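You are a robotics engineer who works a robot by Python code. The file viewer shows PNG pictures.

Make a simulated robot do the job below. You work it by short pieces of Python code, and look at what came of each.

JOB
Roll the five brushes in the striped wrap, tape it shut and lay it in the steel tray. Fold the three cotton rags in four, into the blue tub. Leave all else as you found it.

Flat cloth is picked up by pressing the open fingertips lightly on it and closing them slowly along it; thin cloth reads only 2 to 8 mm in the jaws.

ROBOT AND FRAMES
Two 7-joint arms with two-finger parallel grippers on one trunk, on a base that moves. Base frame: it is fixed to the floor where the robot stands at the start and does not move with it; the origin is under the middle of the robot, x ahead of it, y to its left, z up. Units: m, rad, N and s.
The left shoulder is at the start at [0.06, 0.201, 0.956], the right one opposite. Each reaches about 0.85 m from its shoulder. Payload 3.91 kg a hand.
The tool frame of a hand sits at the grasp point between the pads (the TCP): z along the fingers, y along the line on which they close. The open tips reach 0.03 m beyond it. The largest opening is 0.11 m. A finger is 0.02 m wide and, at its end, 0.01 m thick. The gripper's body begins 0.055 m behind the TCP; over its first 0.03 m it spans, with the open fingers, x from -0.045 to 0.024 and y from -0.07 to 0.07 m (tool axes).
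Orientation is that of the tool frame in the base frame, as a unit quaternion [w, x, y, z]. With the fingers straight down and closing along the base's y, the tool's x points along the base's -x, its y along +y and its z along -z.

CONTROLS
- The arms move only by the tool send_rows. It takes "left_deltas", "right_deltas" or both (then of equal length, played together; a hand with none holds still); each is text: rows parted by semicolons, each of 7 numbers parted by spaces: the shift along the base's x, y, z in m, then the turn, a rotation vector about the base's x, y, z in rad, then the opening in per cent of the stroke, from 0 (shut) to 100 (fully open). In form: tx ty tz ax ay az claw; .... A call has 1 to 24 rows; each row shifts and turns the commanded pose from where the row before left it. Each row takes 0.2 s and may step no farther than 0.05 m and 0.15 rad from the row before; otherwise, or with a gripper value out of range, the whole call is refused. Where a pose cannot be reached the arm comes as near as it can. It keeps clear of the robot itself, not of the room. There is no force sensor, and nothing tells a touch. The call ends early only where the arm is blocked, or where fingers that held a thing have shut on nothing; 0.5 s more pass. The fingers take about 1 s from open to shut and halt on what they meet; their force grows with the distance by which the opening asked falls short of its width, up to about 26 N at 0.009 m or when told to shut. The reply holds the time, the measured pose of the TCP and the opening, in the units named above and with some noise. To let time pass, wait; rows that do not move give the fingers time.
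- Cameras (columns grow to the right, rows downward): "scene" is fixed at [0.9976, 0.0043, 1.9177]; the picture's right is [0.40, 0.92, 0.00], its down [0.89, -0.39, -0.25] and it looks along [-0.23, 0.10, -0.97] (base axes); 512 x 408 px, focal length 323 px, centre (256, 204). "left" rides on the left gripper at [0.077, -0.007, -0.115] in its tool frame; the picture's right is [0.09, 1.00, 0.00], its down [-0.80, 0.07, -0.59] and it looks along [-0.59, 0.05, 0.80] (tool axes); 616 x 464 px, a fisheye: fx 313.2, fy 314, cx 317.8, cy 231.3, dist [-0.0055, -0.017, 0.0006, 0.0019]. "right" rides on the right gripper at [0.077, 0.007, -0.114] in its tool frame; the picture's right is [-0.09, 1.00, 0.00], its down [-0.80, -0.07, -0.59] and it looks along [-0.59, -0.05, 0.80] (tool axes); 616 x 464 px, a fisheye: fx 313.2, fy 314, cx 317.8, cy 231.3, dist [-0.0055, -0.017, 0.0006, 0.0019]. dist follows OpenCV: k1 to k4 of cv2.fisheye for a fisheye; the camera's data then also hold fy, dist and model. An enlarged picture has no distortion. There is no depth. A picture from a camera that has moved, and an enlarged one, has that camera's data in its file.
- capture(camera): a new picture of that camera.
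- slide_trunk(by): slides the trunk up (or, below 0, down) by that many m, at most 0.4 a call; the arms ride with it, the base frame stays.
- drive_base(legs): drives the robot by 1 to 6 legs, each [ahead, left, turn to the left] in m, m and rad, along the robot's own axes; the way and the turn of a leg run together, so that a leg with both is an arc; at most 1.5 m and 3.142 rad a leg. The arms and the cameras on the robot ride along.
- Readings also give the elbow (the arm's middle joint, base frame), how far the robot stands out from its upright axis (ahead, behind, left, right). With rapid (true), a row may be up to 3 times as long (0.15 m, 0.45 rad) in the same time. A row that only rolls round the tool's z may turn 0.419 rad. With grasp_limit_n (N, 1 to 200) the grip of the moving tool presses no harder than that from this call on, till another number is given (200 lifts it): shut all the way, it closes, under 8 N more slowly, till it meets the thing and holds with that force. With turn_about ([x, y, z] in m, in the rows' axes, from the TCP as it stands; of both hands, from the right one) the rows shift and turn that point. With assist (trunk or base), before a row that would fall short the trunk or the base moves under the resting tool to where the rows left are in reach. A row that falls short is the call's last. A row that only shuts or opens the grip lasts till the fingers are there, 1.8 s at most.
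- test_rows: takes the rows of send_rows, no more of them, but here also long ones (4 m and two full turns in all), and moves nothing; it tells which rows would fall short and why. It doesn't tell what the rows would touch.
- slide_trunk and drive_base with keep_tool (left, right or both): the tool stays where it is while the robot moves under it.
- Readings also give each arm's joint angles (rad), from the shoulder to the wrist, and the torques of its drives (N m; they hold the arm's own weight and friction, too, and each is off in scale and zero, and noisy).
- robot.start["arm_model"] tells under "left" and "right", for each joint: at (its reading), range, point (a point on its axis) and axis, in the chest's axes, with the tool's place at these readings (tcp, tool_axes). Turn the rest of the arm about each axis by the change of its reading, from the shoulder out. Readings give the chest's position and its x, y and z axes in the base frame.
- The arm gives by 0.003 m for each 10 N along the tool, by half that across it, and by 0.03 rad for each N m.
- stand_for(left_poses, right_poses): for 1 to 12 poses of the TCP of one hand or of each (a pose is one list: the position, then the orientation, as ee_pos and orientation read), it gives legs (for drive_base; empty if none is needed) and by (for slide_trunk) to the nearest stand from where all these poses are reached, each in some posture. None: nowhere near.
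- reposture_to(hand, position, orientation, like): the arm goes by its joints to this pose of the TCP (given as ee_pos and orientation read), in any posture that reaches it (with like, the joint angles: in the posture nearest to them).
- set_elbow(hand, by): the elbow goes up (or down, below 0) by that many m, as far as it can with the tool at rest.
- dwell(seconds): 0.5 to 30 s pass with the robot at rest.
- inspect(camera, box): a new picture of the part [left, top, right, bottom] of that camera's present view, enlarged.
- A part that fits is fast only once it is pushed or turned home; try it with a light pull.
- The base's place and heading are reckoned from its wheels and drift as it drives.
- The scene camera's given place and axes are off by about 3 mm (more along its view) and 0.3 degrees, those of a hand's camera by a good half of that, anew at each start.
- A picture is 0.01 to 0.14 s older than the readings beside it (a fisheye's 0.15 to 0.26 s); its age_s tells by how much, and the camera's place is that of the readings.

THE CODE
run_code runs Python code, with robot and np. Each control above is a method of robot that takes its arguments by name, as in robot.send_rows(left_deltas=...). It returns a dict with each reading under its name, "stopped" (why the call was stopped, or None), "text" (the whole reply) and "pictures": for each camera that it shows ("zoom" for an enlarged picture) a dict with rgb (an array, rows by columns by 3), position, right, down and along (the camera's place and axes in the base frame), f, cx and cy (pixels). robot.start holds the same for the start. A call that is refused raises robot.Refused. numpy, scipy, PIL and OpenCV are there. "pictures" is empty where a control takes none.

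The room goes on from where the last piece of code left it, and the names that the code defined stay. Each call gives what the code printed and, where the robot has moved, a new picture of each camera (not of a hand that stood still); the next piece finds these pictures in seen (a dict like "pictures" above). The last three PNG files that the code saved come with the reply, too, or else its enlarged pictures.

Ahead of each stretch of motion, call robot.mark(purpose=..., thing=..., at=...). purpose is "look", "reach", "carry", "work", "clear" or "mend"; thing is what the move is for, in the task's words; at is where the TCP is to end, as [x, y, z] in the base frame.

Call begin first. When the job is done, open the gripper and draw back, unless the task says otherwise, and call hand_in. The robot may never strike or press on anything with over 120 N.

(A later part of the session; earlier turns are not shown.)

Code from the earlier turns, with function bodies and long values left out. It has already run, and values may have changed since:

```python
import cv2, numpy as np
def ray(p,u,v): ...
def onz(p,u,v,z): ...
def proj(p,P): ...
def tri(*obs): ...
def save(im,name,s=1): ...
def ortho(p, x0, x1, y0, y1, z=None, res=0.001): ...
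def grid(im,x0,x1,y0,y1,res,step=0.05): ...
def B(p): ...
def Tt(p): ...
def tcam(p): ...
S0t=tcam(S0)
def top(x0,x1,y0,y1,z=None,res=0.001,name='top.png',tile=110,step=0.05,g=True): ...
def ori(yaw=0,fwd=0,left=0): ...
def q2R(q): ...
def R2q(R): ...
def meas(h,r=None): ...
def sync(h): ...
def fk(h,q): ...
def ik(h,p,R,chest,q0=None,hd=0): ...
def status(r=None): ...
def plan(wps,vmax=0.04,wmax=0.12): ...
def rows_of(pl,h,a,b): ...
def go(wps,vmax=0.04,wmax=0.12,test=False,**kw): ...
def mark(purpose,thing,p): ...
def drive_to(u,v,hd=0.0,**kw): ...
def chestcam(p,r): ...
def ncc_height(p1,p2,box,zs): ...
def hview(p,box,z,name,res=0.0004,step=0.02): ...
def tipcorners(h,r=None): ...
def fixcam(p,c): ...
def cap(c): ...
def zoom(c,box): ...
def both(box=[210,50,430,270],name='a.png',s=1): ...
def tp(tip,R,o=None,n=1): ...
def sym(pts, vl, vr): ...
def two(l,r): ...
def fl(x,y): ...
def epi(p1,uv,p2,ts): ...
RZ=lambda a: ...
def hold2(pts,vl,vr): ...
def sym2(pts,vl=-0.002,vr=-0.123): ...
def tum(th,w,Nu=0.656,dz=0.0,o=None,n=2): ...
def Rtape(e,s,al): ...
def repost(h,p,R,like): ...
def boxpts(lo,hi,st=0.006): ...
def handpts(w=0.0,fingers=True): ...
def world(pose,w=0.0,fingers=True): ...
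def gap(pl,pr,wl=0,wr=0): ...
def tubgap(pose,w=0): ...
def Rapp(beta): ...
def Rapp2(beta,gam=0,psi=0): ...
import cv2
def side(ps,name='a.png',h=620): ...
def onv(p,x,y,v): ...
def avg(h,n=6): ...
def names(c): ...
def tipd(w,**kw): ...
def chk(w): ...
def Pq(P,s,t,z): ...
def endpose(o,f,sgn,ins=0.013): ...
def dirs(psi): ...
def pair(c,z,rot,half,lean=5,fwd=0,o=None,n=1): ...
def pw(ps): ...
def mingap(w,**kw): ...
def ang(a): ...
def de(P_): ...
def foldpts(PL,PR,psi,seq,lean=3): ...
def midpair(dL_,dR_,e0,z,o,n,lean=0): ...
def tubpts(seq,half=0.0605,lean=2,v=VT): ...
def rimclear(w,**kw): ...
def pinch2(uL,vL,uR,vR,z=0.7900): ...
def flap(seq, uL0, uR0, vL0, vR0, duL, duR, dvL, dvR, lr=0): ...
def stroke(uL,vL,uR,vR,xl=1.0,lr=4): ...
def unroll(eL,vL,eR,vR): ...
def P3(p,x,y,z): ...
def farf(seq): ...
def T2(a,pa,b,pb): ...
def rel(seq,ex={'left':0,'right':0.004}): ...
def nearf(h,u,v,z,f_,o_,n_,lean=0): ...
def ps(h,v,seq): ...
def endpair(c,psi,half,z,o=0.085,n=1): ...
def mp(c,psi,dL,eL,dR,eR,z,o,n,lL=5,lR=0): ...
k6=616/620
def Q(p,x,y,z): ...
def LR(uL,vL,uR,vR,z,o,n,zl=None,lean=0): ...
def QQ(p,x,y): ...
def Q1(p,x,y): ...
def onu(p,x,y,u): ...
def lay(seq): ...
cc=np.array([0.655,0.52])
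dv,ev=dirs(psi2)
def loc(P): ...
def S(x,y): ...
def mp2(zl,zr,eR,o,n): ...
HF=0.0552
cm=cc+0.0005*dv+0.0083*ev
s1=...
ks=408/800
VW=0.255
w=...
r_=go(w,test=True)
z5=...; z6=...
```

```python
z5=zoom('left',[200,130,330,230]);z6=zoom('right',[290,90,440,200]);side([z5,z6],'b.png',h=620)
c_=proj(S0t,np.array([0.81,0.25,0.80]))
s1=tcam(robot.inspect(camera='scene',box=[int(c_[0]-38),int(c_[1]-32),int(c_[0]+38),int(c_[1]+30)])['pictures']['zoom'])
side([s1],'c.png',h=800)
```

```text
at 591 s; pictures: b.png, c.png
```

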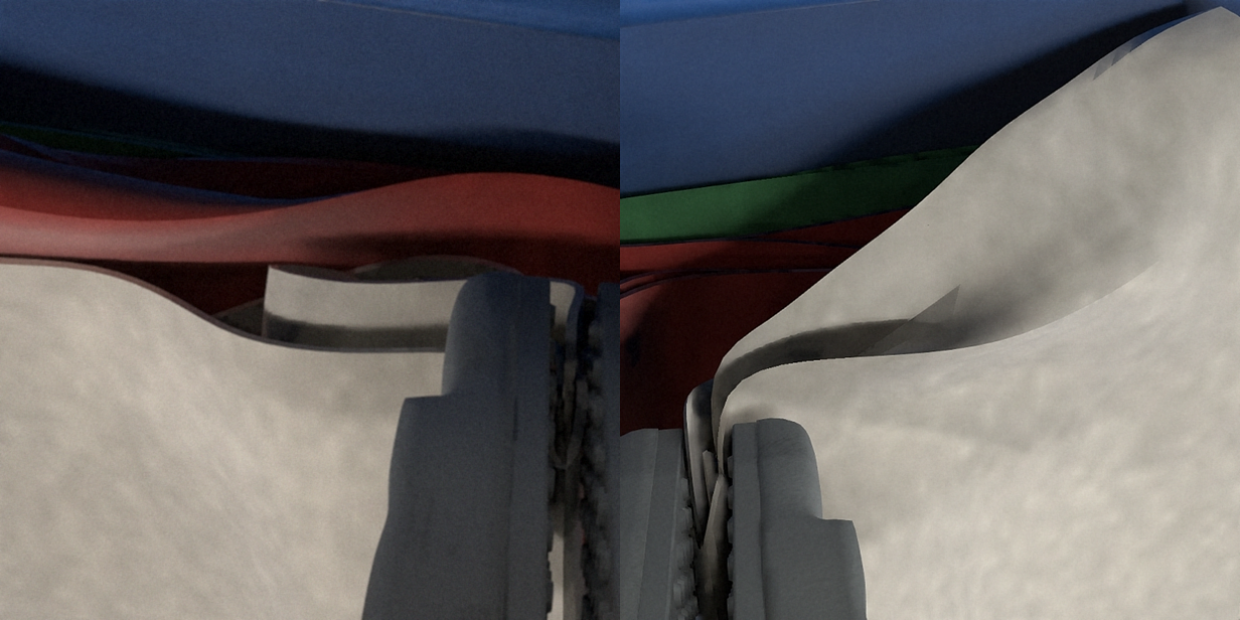

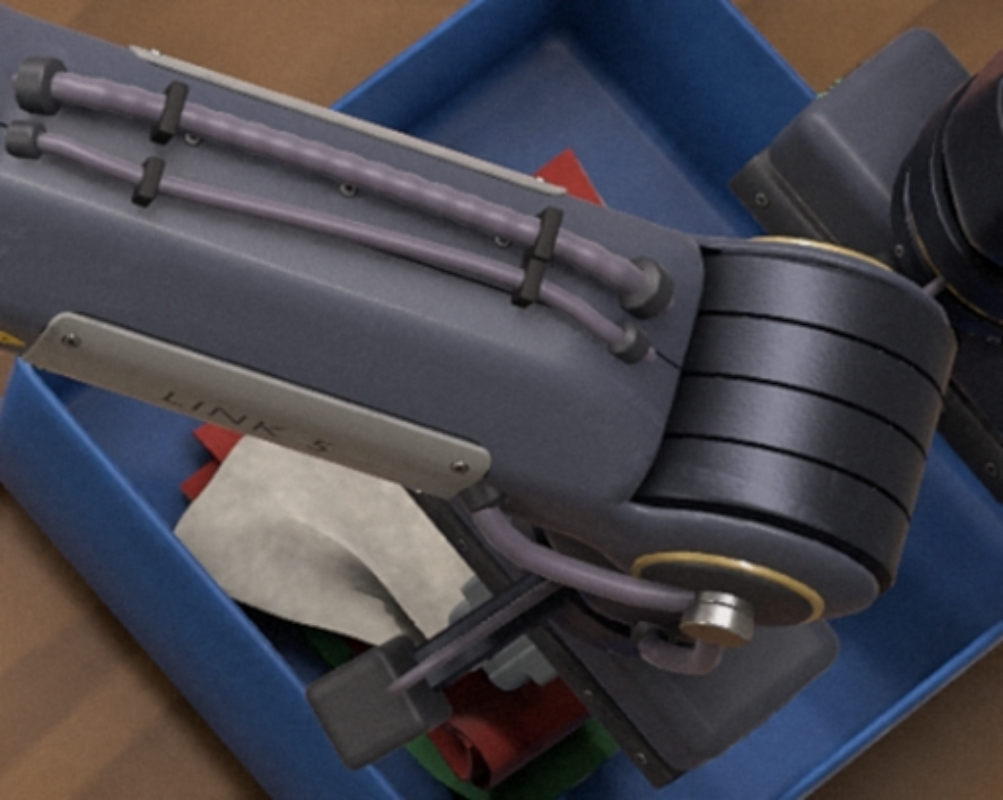

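```python
w=tubpts([(0.853,0.835,-4,0.0,2),(0.828,0.885,-2,0.0,3),(0.79,0.945,0,0.0,3),(0.735,0.972,0,0.0,3),(0.675,0.962,0,0.0,3),(0.665,0.915,0,0.0,3)],half=HF,lean=4,v=VW)
print(mingap(w),rimclear(w));r_=go(w,test=True)
if 'every row' in r_['text'] and rimclear(w)>0.004:
    mark('mend','white rag',[0.665,0.312,0.945])
    go(w,grasp_limit_n=20);status()
    z5=zoom('left',[210,70,430,270]);z6=zoom('right',[210,70,430,270]);side([z5,z6],'b.png',h=620)
    c_=proj(S0t,np.array([0.72,0.25,0.84]))
    s1=tcam(robot.inspect(camera='scene',box=[int(c_[0]-55),int(c_[1]-36),int(c_[0]+65),int(c_[1]+60)])['pictures']['zoom'])
    side([s1],'c.png',h=800)
```

```text
0.0125 0.035
17 rows: every row is in reach
left p [0.6641 0.3125 0.9441] err [-0.9  0.2 -0.8] rerr [-0.1 -0.1  0. ] w 0.0041 q [-0.03  0.46  0.56  1.77 -0.52  1.18 -0.75] tq [-4.01, -9.59, 3.57, -4.7, -0.03, 0.04, -0.12]
right p [0.6648 0.198  0.9442] err [-0.2  0.3 -0.7] rerr [0.1 0.1 0.3] w 0.0051 q [ 0.12  0.6   0.87  1.74 -0.69  1.28 -0.58] tq [-3.32, -13.05, 4.37, -4.69, -0.09, -0.02, 0.03]
chest [0.2544 0.2463 0.9658] hd -0.0013 t 594.4 stopped None
at 595 s; pictures: scene, right, left, b.png, c.png
```

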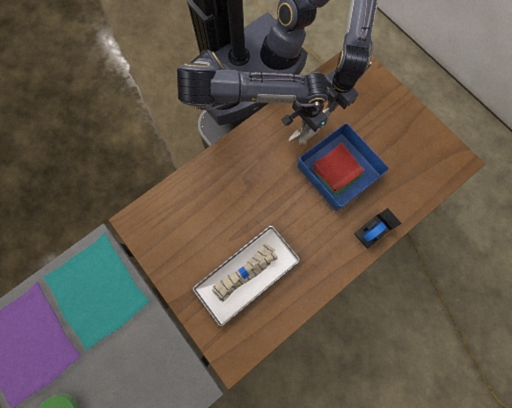

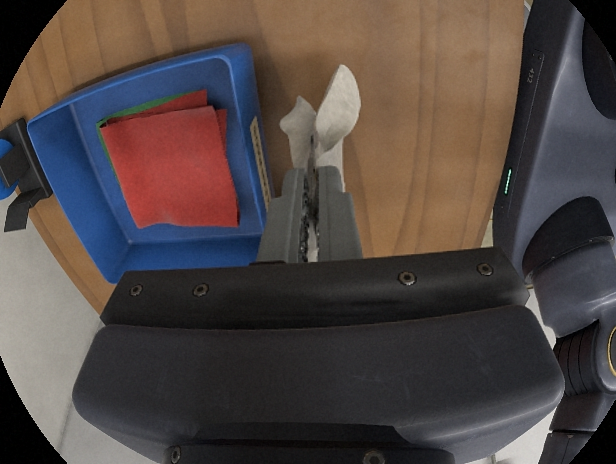

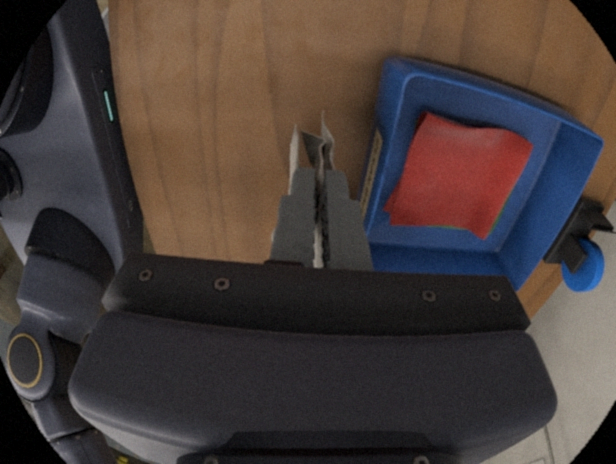

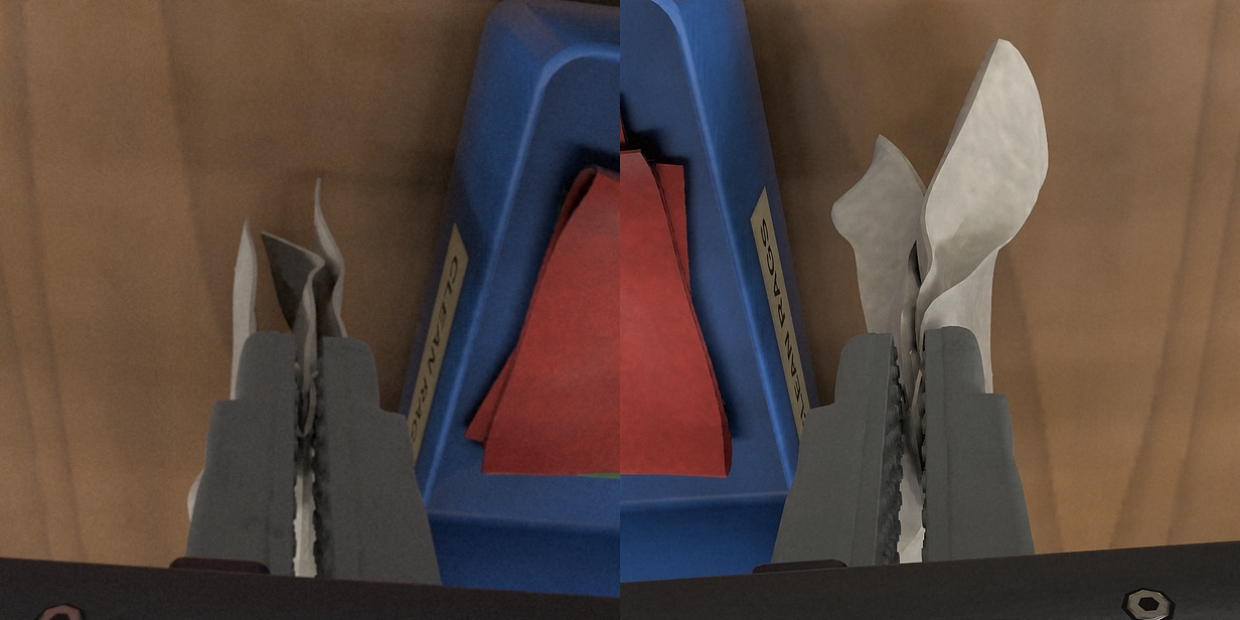

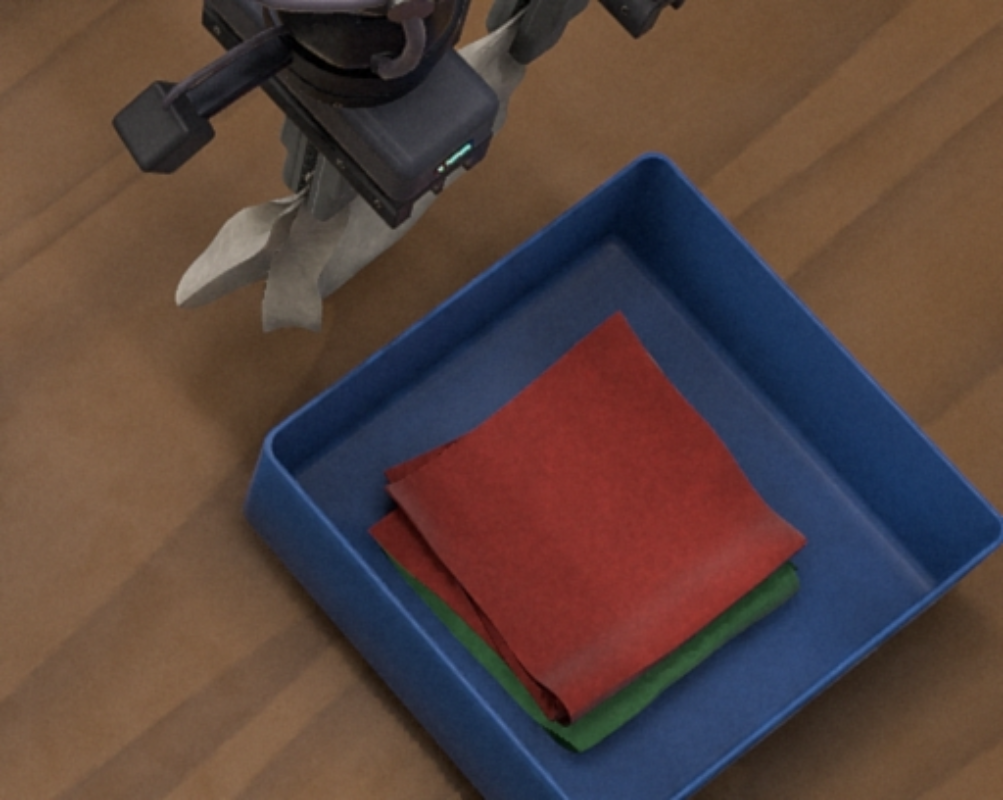

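```python
w=tubpts([(0.712,0.888,0,0.0,3),(0.755,0.866,-3,0.0,3),(0.790,0.840,-5,0.0,3),(0.822,0.820,-6,0.0,3),(0.855,0.806,-6,0.0,3)],half=HF,lean=4,v=VW)
print(mingap(w),rimclear(w));r_=go(w,test=True)
if 'every row' in r_['text'] and rimclear(w)>0.008:
    mark('carry','white rag',[0.858,0.312,0.836])
    go(w,grasp_limit_n=20);status()
    z5=zoom('left',[130,100,350,260]);z6=zoom('right',[270,60,510,260]);side([z5,z6],'b.png',h=620)
```

```text
0.0125 0.0314
15 rows: every row is in reach
left p [0.8576 0.3122 0.8351] err [-0.5 -0.1 -0.7] rerr [-0.1 -0.5  0. ] w 0.0041 q [-0.05  1.1   0.44  0.95 -0.64  1.38 -1.05] tq [-7.81, -15.82, 3.61, -4.13, -0.03, 0.02, -0.08]
right p [0.8584 0.1981 0.835 ] err [ 0.2  0.4 -0.8] rerr [-0.1  0.   0.1] w 0.0051 q [-0.01  1.19  0.67  0.89 -0.84  1.47 -0.96] tq [-5.7, -20.33, 4.31, -3.87, -0.02, 0.02, 0.03]
chest [0.2555 0.2463 0.9659] hd -0.0013 t 598.7 stopped None
at 599 s; pictures: scene, right, left, b.png
```

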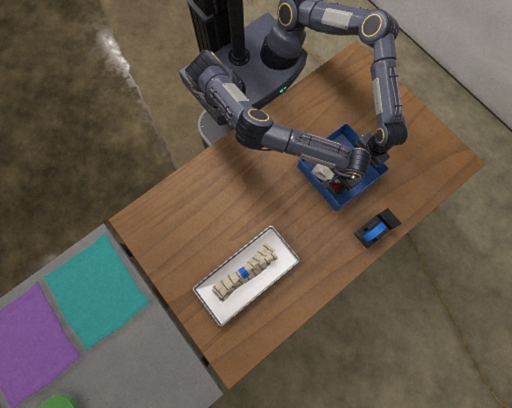

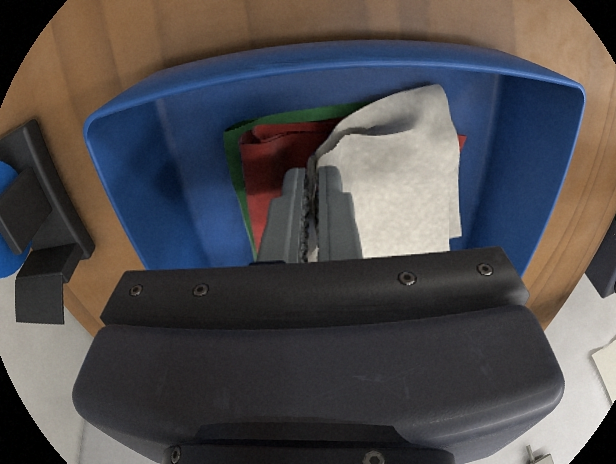

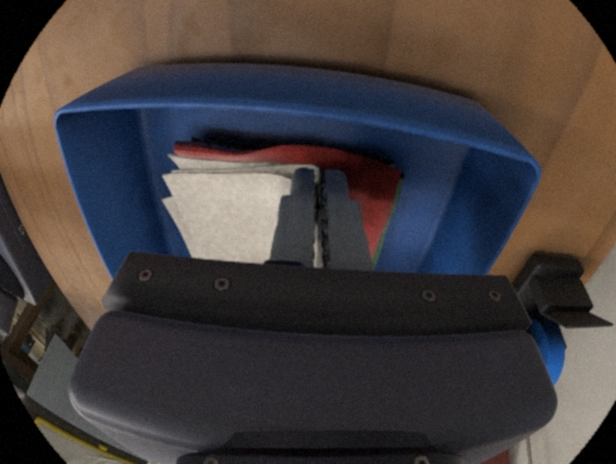

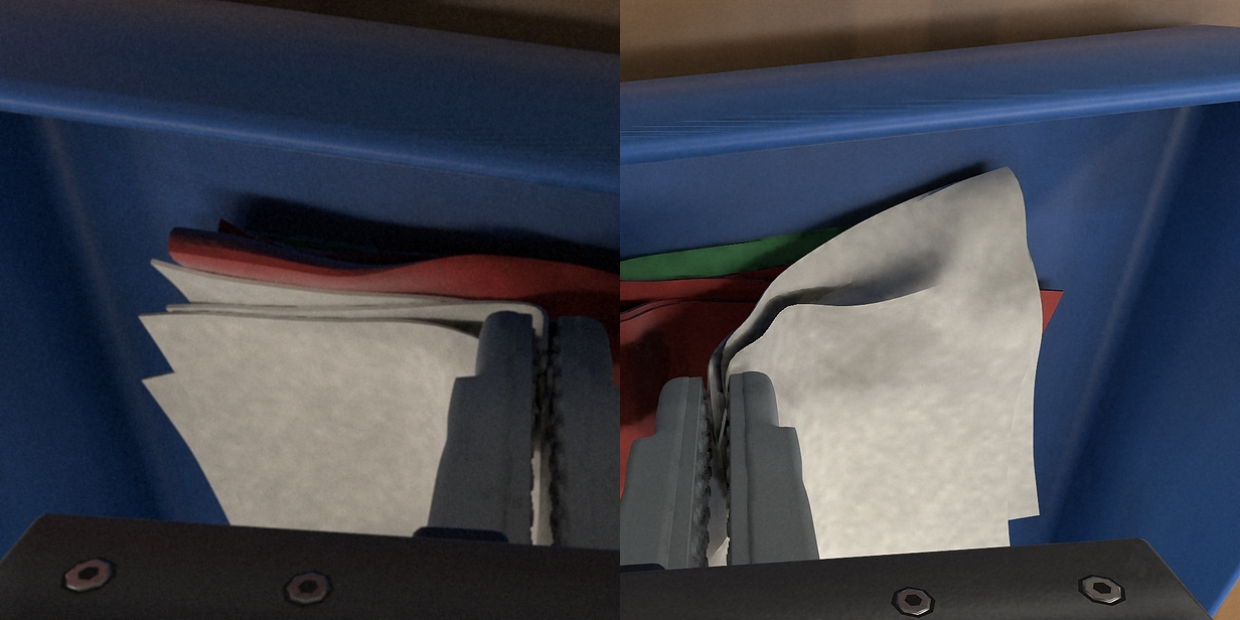

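```python
w=tubpts([(0.864,0.806,-6,0.024,3),(0.877,0.811,-4,0.024,2),(0.894,0.814,-1,0.024,2),(0.893,0.845,0,0.024,2),(0.85,0.90,0,0.03,2)],half=HF,lean=4,v=VW)
print(mingap(w),rimclear(w));r_=go(w,test=True)
if 'every row' in r_['text'] and rimclear(w)>0.004:
    mark('clear','white rag',[0.85,0.312,0.93])
    go(w);status()
    z5=zoom('left',[160,70,420,260]);z6=zoom('right',[230,60,490,260]);side([z5,z6],'b.png',h=620)
```

```text
0.0125 0.0174
11 rows: every row is in reach
left p [0.8492 0.3126 0.9293] err [-0.8  0.3 -0.6] rerr [-0.  -0.2 -0.1] w 0.0303 q [-0.09  0.93  0.48  1.   -0.65  1.44 -1.01] tq [-7.4, -14.03, 4.35, -4.7, 0.08, -0.05, -0.06]
right p [0.8495 0.1981 0.9296] err [-0.5  0.4 -0.3] rerr [ 0.   0.  -0.2] w 0.0303 q [-0.04  1.01  0.71  0.95 -0.83  1.52 -0.92] tq [-5.9, -19.05, 4.78, -4.18, 0.1, -0.19, -0.02]
chest [0.2553 0.2464 0.966 ] hd -0.0013 t 601.7 stopped None
at 602 s; pictures: scene, right, left, b.png
```

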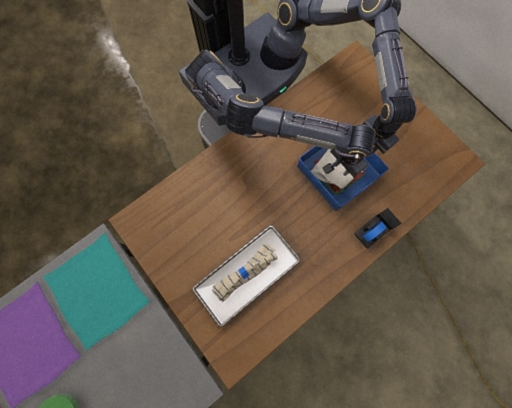

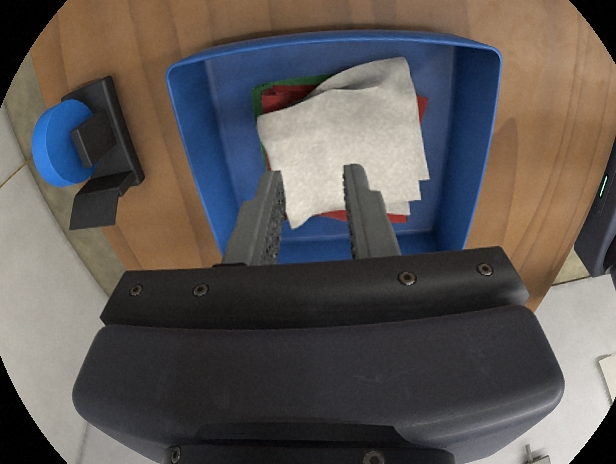

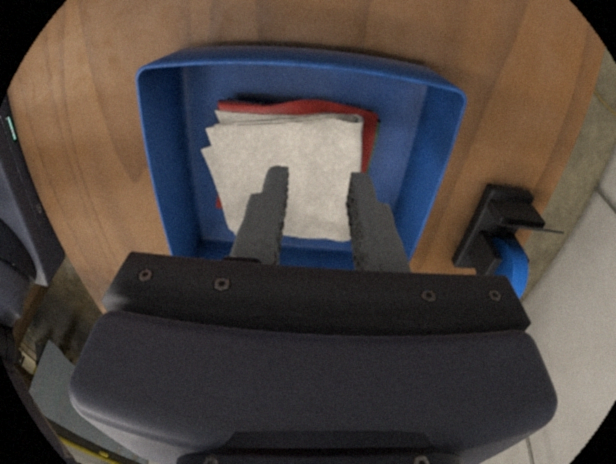

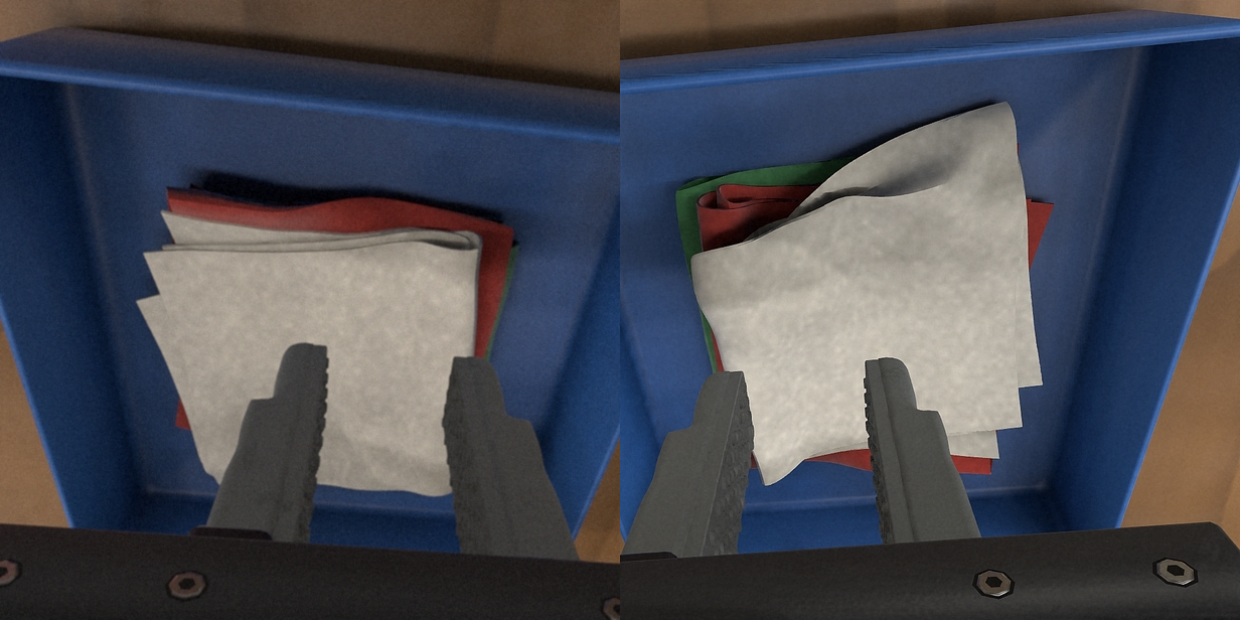

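```python
z5=zoom('left',[185,90,275,180]);z6=zoom('right',[370,150,460,240]);side([z5,z6],'b.png',h=700)
z7=zoom('right',[300,40,450,150]);side([z7],'a.png',h=700)
c_=proj(S0t,np.array([0.81,0.25,0.80]))
s1=tcam(robot.inspect(camera='scene',box=[int(c_[0]-38),int(c_[1]-32),int(c_[0]+38),int(c_[1]+30)])['pictures']['zoom'])
side([s1],'c.png',h=800)
```

```text
at 602 s; pictures: b.png, a.png, c.png
```

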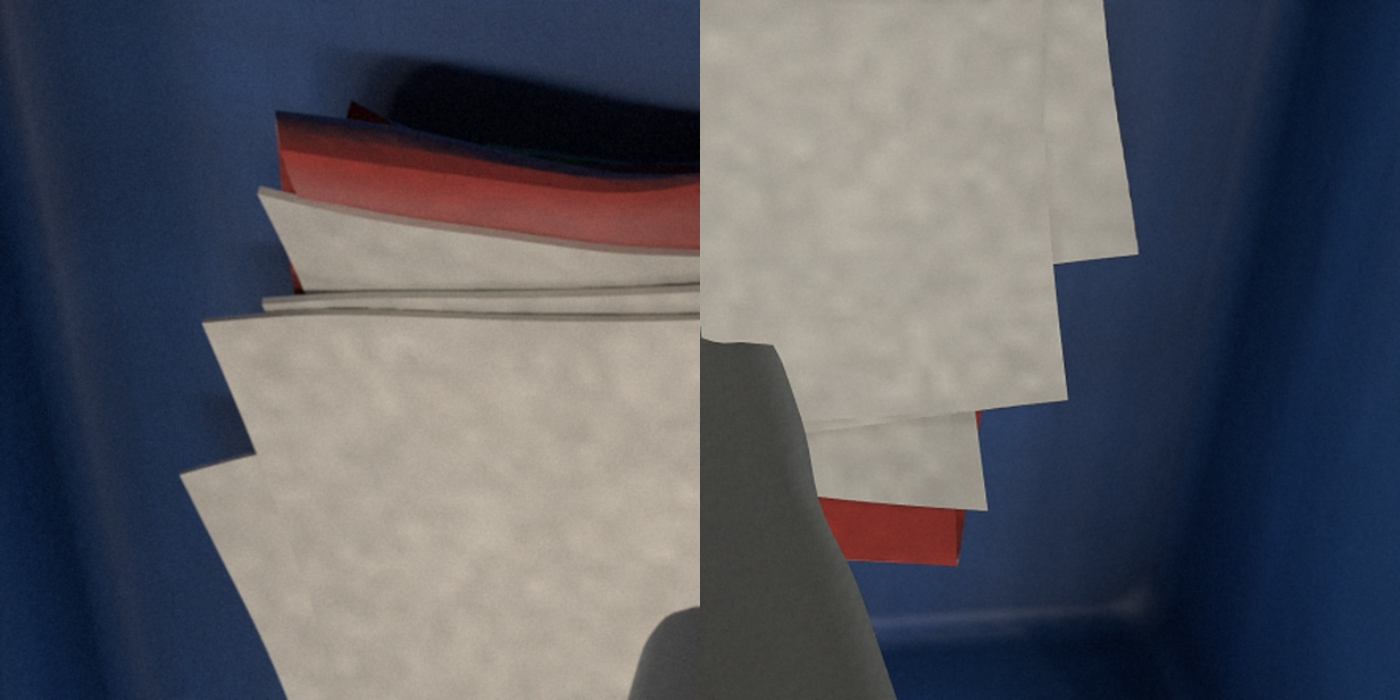

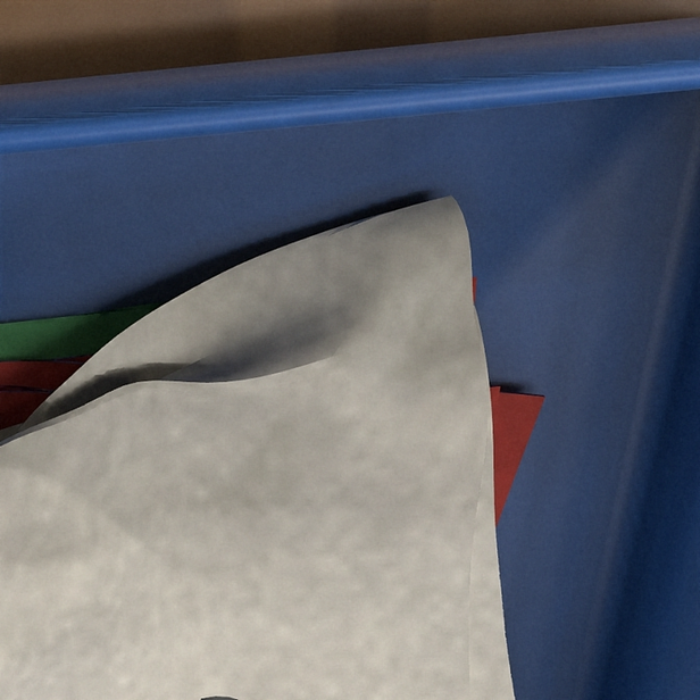

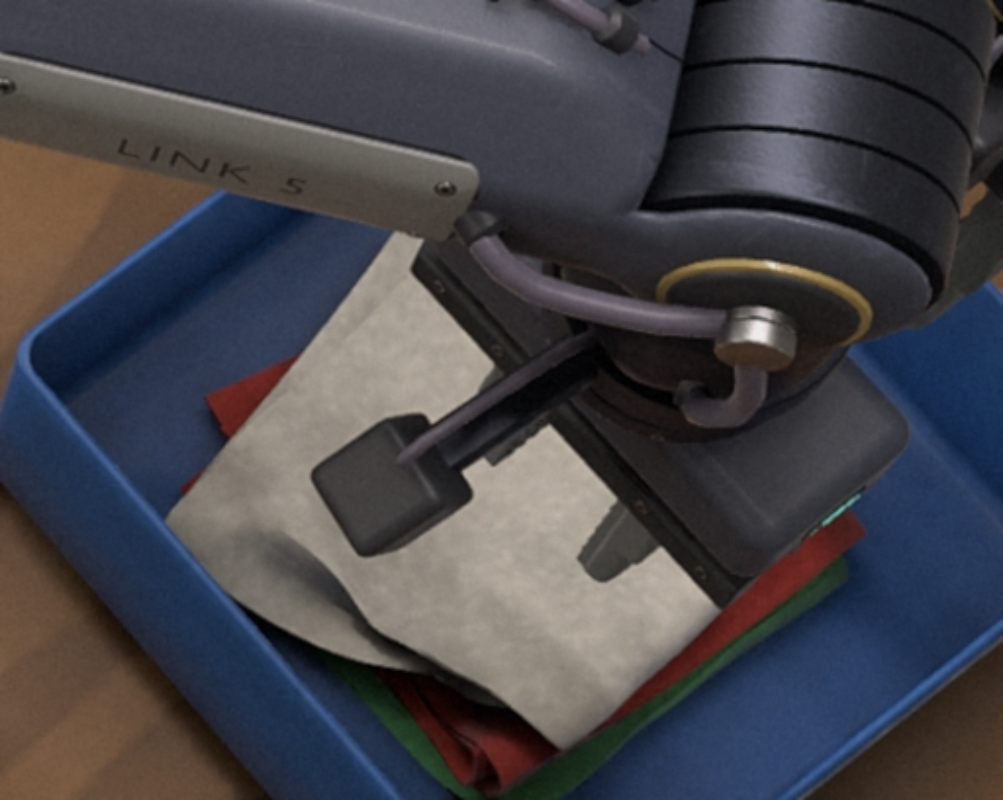

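```python
C=[T2(z5,a,z6,b) for a,b in [((259,187),(287,510)),((203,322),(367,400)),((180,474),(438,254))]]
for c in C: print(c)
print('2nd',P3(z5,263,300,C[0][0][2]+0.002))
print('red corner',T2(z5,(276,112),z6,(260,565)))
print('B corner upper half',P3(z7,452,197,0.795))
```

```text
(array([0.761 , 0.3125, 0.7902]), [0.0006, 0.0006])
(array([0.7511, 0.2945, 0.7887]), [0.0004, 0.0004])
(array([0.7438, 0.2722, 0.7867]), [0.0004, 0.0004])
2nd [0.7608 0.2995 0.7922]
red corner (array([0.7645, 0.3218, 0.7914]), [0.0007, 0.0007])
B corner upper half [0.7762 0.1526 0.795 ]
at 602 s; pictures: none, as the robot has not moved
```

```python
za=zoom('left',[190,95,390,255]);zb=zoom('right',[245,45,445,235])
def sweep(pa,pb,u0,u1,v0,v1,zs,res=0.0008,win=17):
    U,V=np.meshgrid(np.arange(u1,u0,-res),np.arange(v1,v0,-res),indexing='ij');sc=[]
    def warp(p,z):
        q=proj(p,np.stack([U,V,np.full_like(U,z)],-1)).astype(np.float32)
        g=cv2.remap(cv2.GaussianBlur(p['rgb'].astype(np.float32).mean(2),(0,0),1.5),q[...,0],q[...,1],cv2.INTER_LINEAR)
        g=np.log(g+5);return g-cv2.GaussianBlur(g,(0,0),5)
    bl=lambda x:cv2.GaussianBlur(x,(0,0),win/2)
    for z in zs:
        a,b=warp(pa,z),warp(pb,z);a=np.clip(a,-.03,.03);b=np.clip(b,-.03,.03);sc.append(bl(a*b)/np.sqrt(bl(a*a)*bl(b*b)+1e-12))
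    sc=np.array(sc);return zs[sc.argmax(0)],sc.max(0),U,V
Z_,S_,U_,V_=sweep(za,zb,0.74,0.90,0.15,0.32,np.arange(0.775,0.825,0.001))
np.set_printoptions(linewidth=200)
print('v',V_[0,::15].round(3))
for i in range(0,Z_.shape[0],12): print(round(U_[i,0],3),' '.join(('%4d'%round((z-0.7)*1000) if s>0.45 else '   .') for z,s in zip(Z_[i,::15],S_[i,::15])))
```

```text
v [0.32  0.308 0.296 0.284 0.272 0.26  0.248 0.236 0.224 0.212 0.2   0.188 0.176 0.164 0.152]
0.9    .    .   75    .    .    .    .    .  124  122    .    .    .    .    .
0.89    .   85   79    .    .    .  123  123  124  124    .  106    .    .    .
0.881   93   93   92   76  118  113  122  123  124  124  107  106    .   75   76
0.871  112    .   92   92  110  114  122  124  124  122   82  103    .    .   76
0.862  112   81   82   83    .    .    .    .    .    .  101  100    .   75    .
0.852   81   81   82   82   82    .    .    .   95   96  119   98    .    .    .
0.842   81   81   82   81   82   83   97  113    .    .    .   96    .    .  104
0.833  119  119    .    .    .  119  105  117    .    .    .   93    .    .    .
0.823    .    .    .    .    .  102  103    .    .    .    .    .    .    .    .
0.814    .    .    .    .    .  107    .    .    .    .    .    .    .    .    .
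0.804  116    .    .    .    .  105    .    .    .    .    .    .    .    .    .
0.794    .    .    .    .    .   79    .    .    .    .    .    .    .    .  103
0.785    .    .    .    .   82   81   80   81    .    .    .    .    .    .  102
0.775   82    .   86   85   83   82   82   82    .    .    .   91    .    .    .
0.766   85   85   86   85   84   84   84   84   85   87   91   91   89    .    .
0.756   90   88   88   85   85   84   84   84   85   86   90   89   92    .    .
0.746   90   90   88   86   85   85   84   84   84  122  118    .    .    .    .
at 602 s; pictures: 1230_zoom.png, 1231_zoom.png
```

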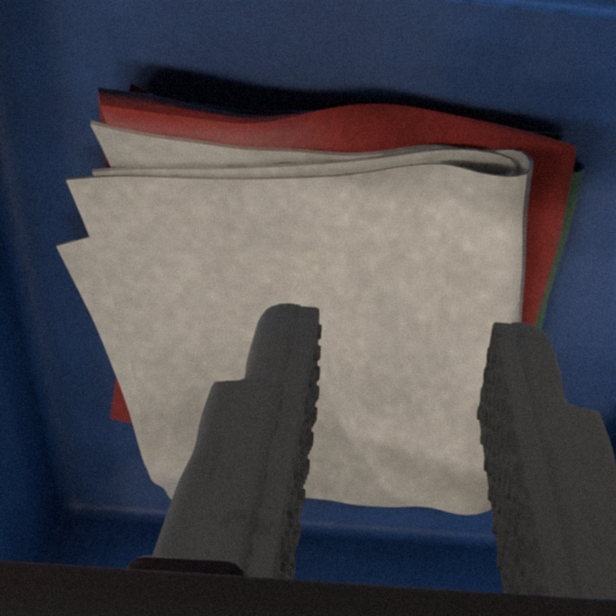

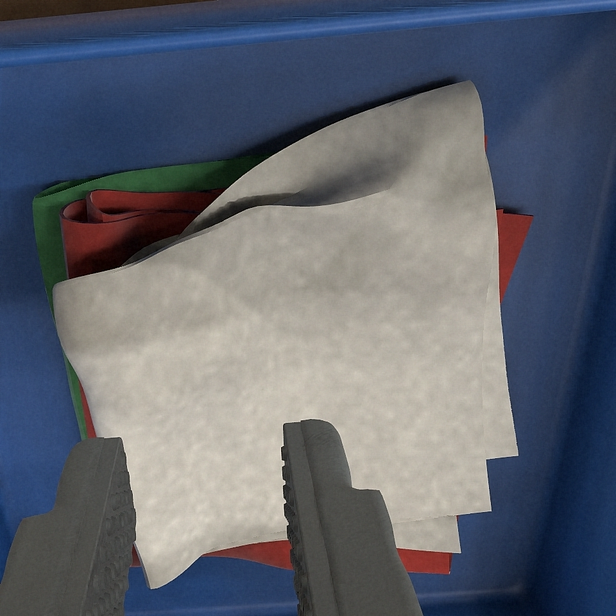

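```python
w=two([tp((0.78,0.335,0.945),ori(-90,0,-2),0.05,3),tp((0.58,0.43,0.97),ori(-90),0.10,7)],[tp((0.78,0.17,0.945),ori(90,0,2),0.05,3),tp((0.58,0.07,0.97),ori(90),0.10,7)])
print(mingap(w),rimclear(w));r_=go(w,test=True)
if 'every row' in r_['text'] and mingap(w)>0.008:
    mark('clear','hands',[0.58,0.43,1.0])
    go(w,grasp_limit_n=200);status()
    top(0.68,0.98,0.10,0.40,z=0.787,res=0.0004,name='c.png',step=0.02)
    c_=proj(S0t,np.array([0.85,-0.2,0.78]));print(c_)
    s1=tcam(robot.inspect(camera='scene',box=[185,220,310,330])['pictures']['zoom'])
    s2=tcam(robot.inspect(camera='scene',box=[345,200,410,255])['pictures']['zoom'])
    side([s1,s2],'a.png',h=650)
```

```text
0.0126 0.0669
10 rows: every row is in reach
left p [0.5798 0.4301 0.9997] err [-0.2  0.1 -0.3] rerr [-0.2 -0.1  0. ] w 0.1 q [ 0.19 -0.02  0.53  1.98 -0.33  1.31 -1.12] tq [-2.39, -4.68, 1.97, -5.35, -0.06, 0.0, 0.06]
right p [0.5796 0.0701 0.9999] err [-0.4  0.1 -0.1] rerr [0.2 0.1 0. ] w 0.1003 q [ 0.55 -0.    0.93  1.97 -0.33  1.32 -1.09] tq [-2.15, -6.06, 2.42, -6.53, -0.07, 0.04, -0.01]
chest [0.2535 0.2464 0.9657] hd -0.0013 t 604.2 stopped None
[248.5101 249.3183]
at 604 s; pictures: scene, right, left, c.png, a.png
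```

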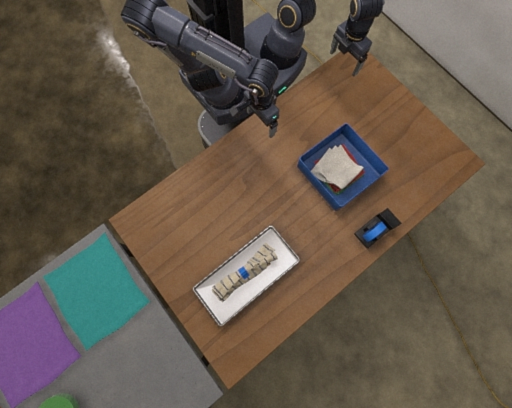

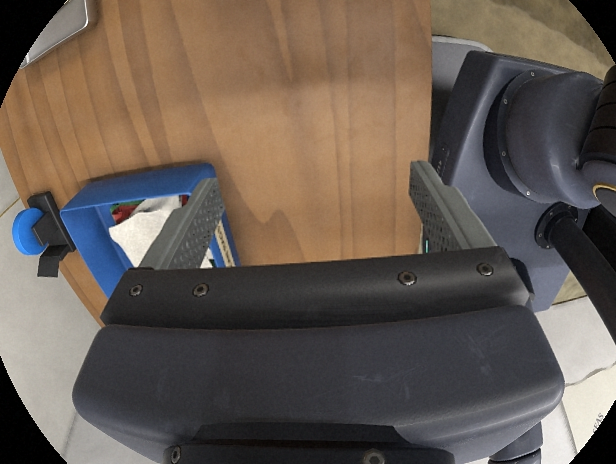

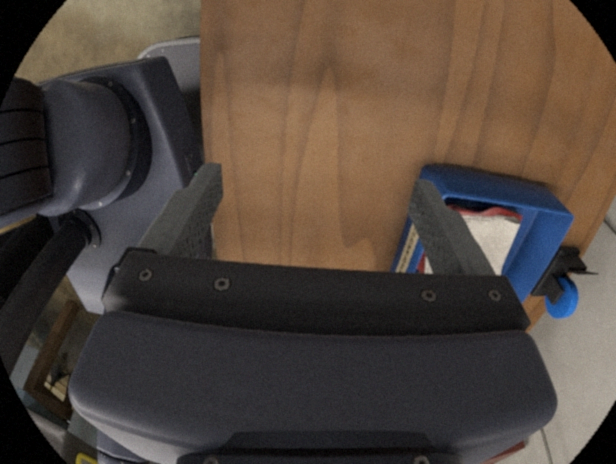

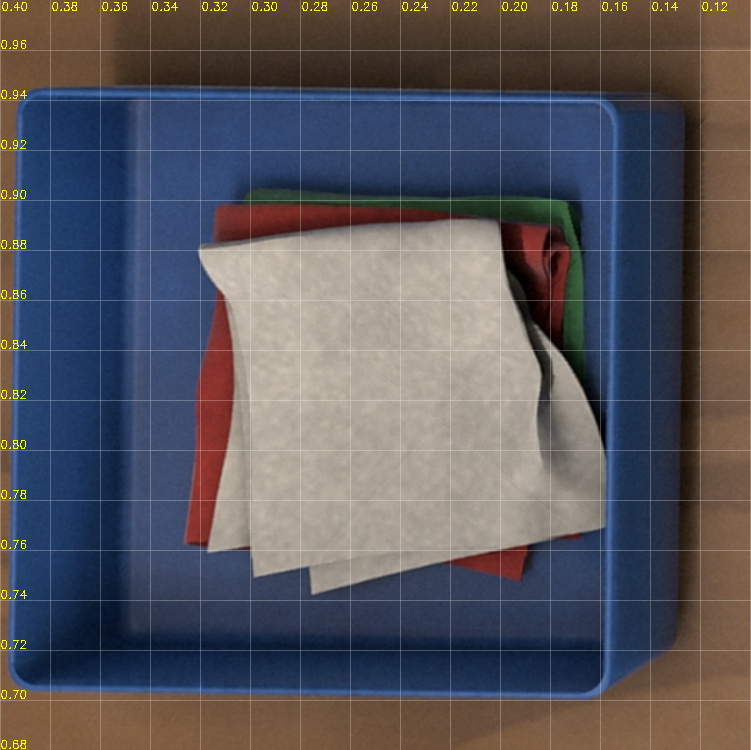

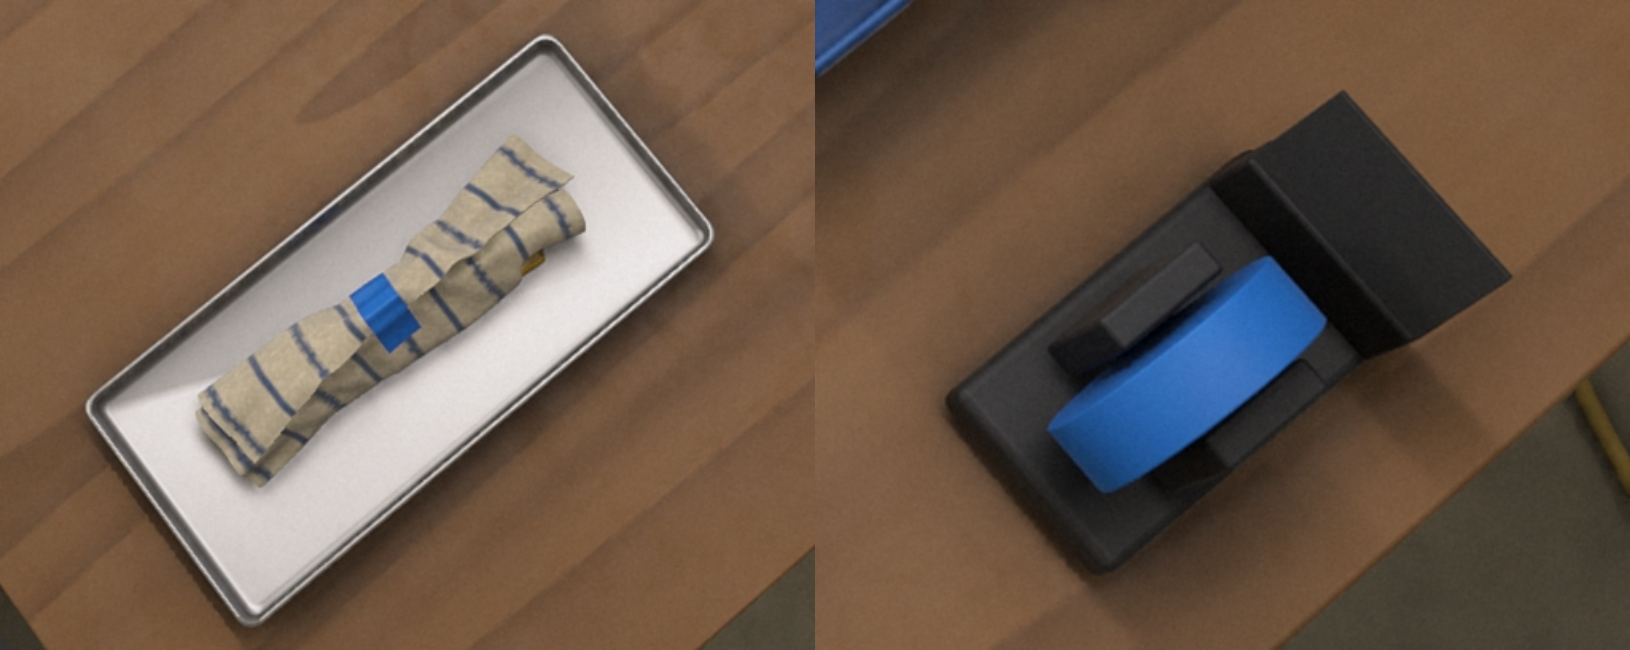

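```python
a=robot.start['pictures']['scene']['rgb'];b=robot.capture(camera='scene')['pictures']['scene']['rgb']
save(np.hstack([a,b]),'a.png',1.7)
```

```text
at 604 s; pictures: a.png
```

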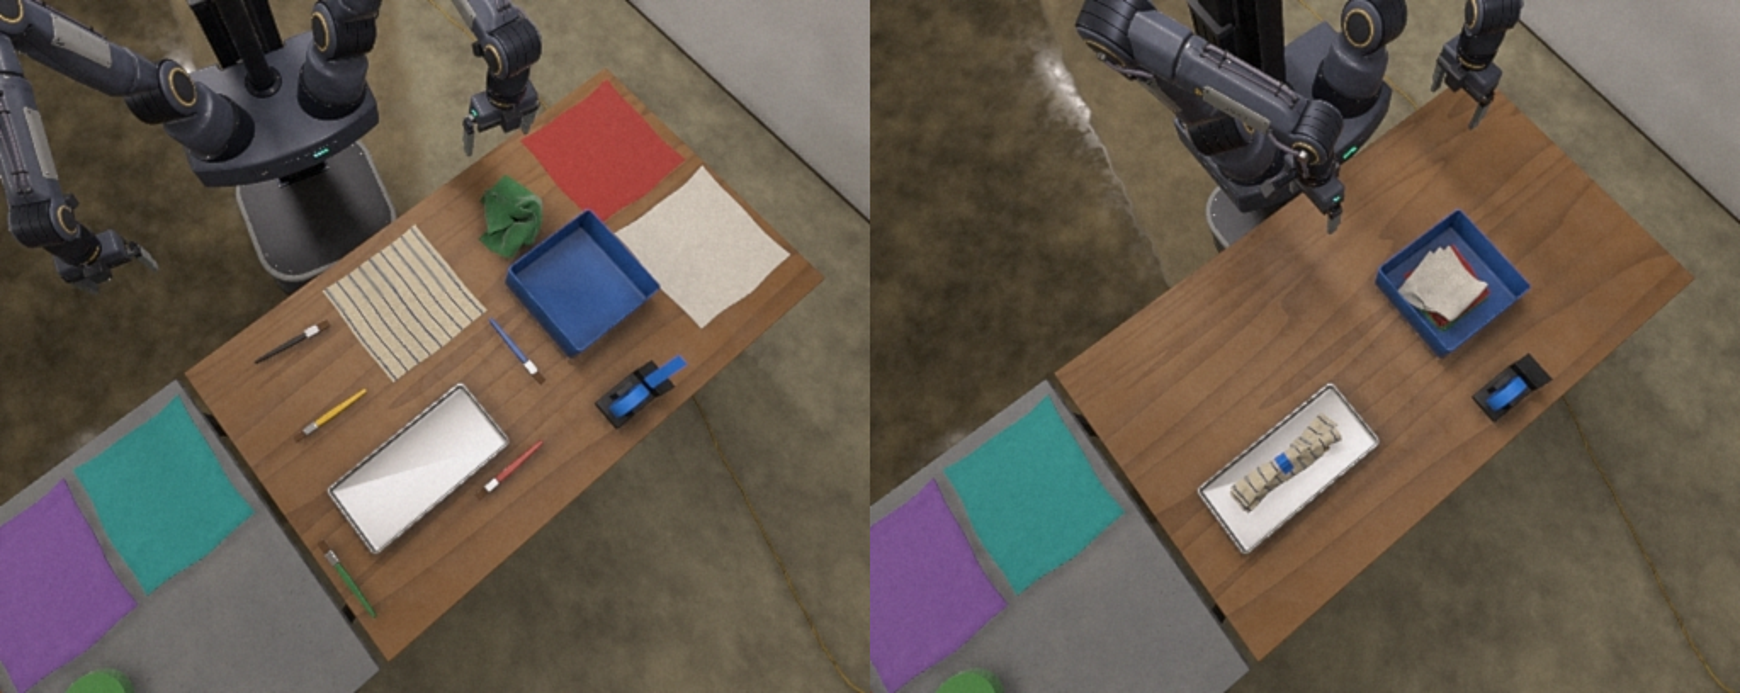

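Request:
hand_in()

```text
Handed in.
```

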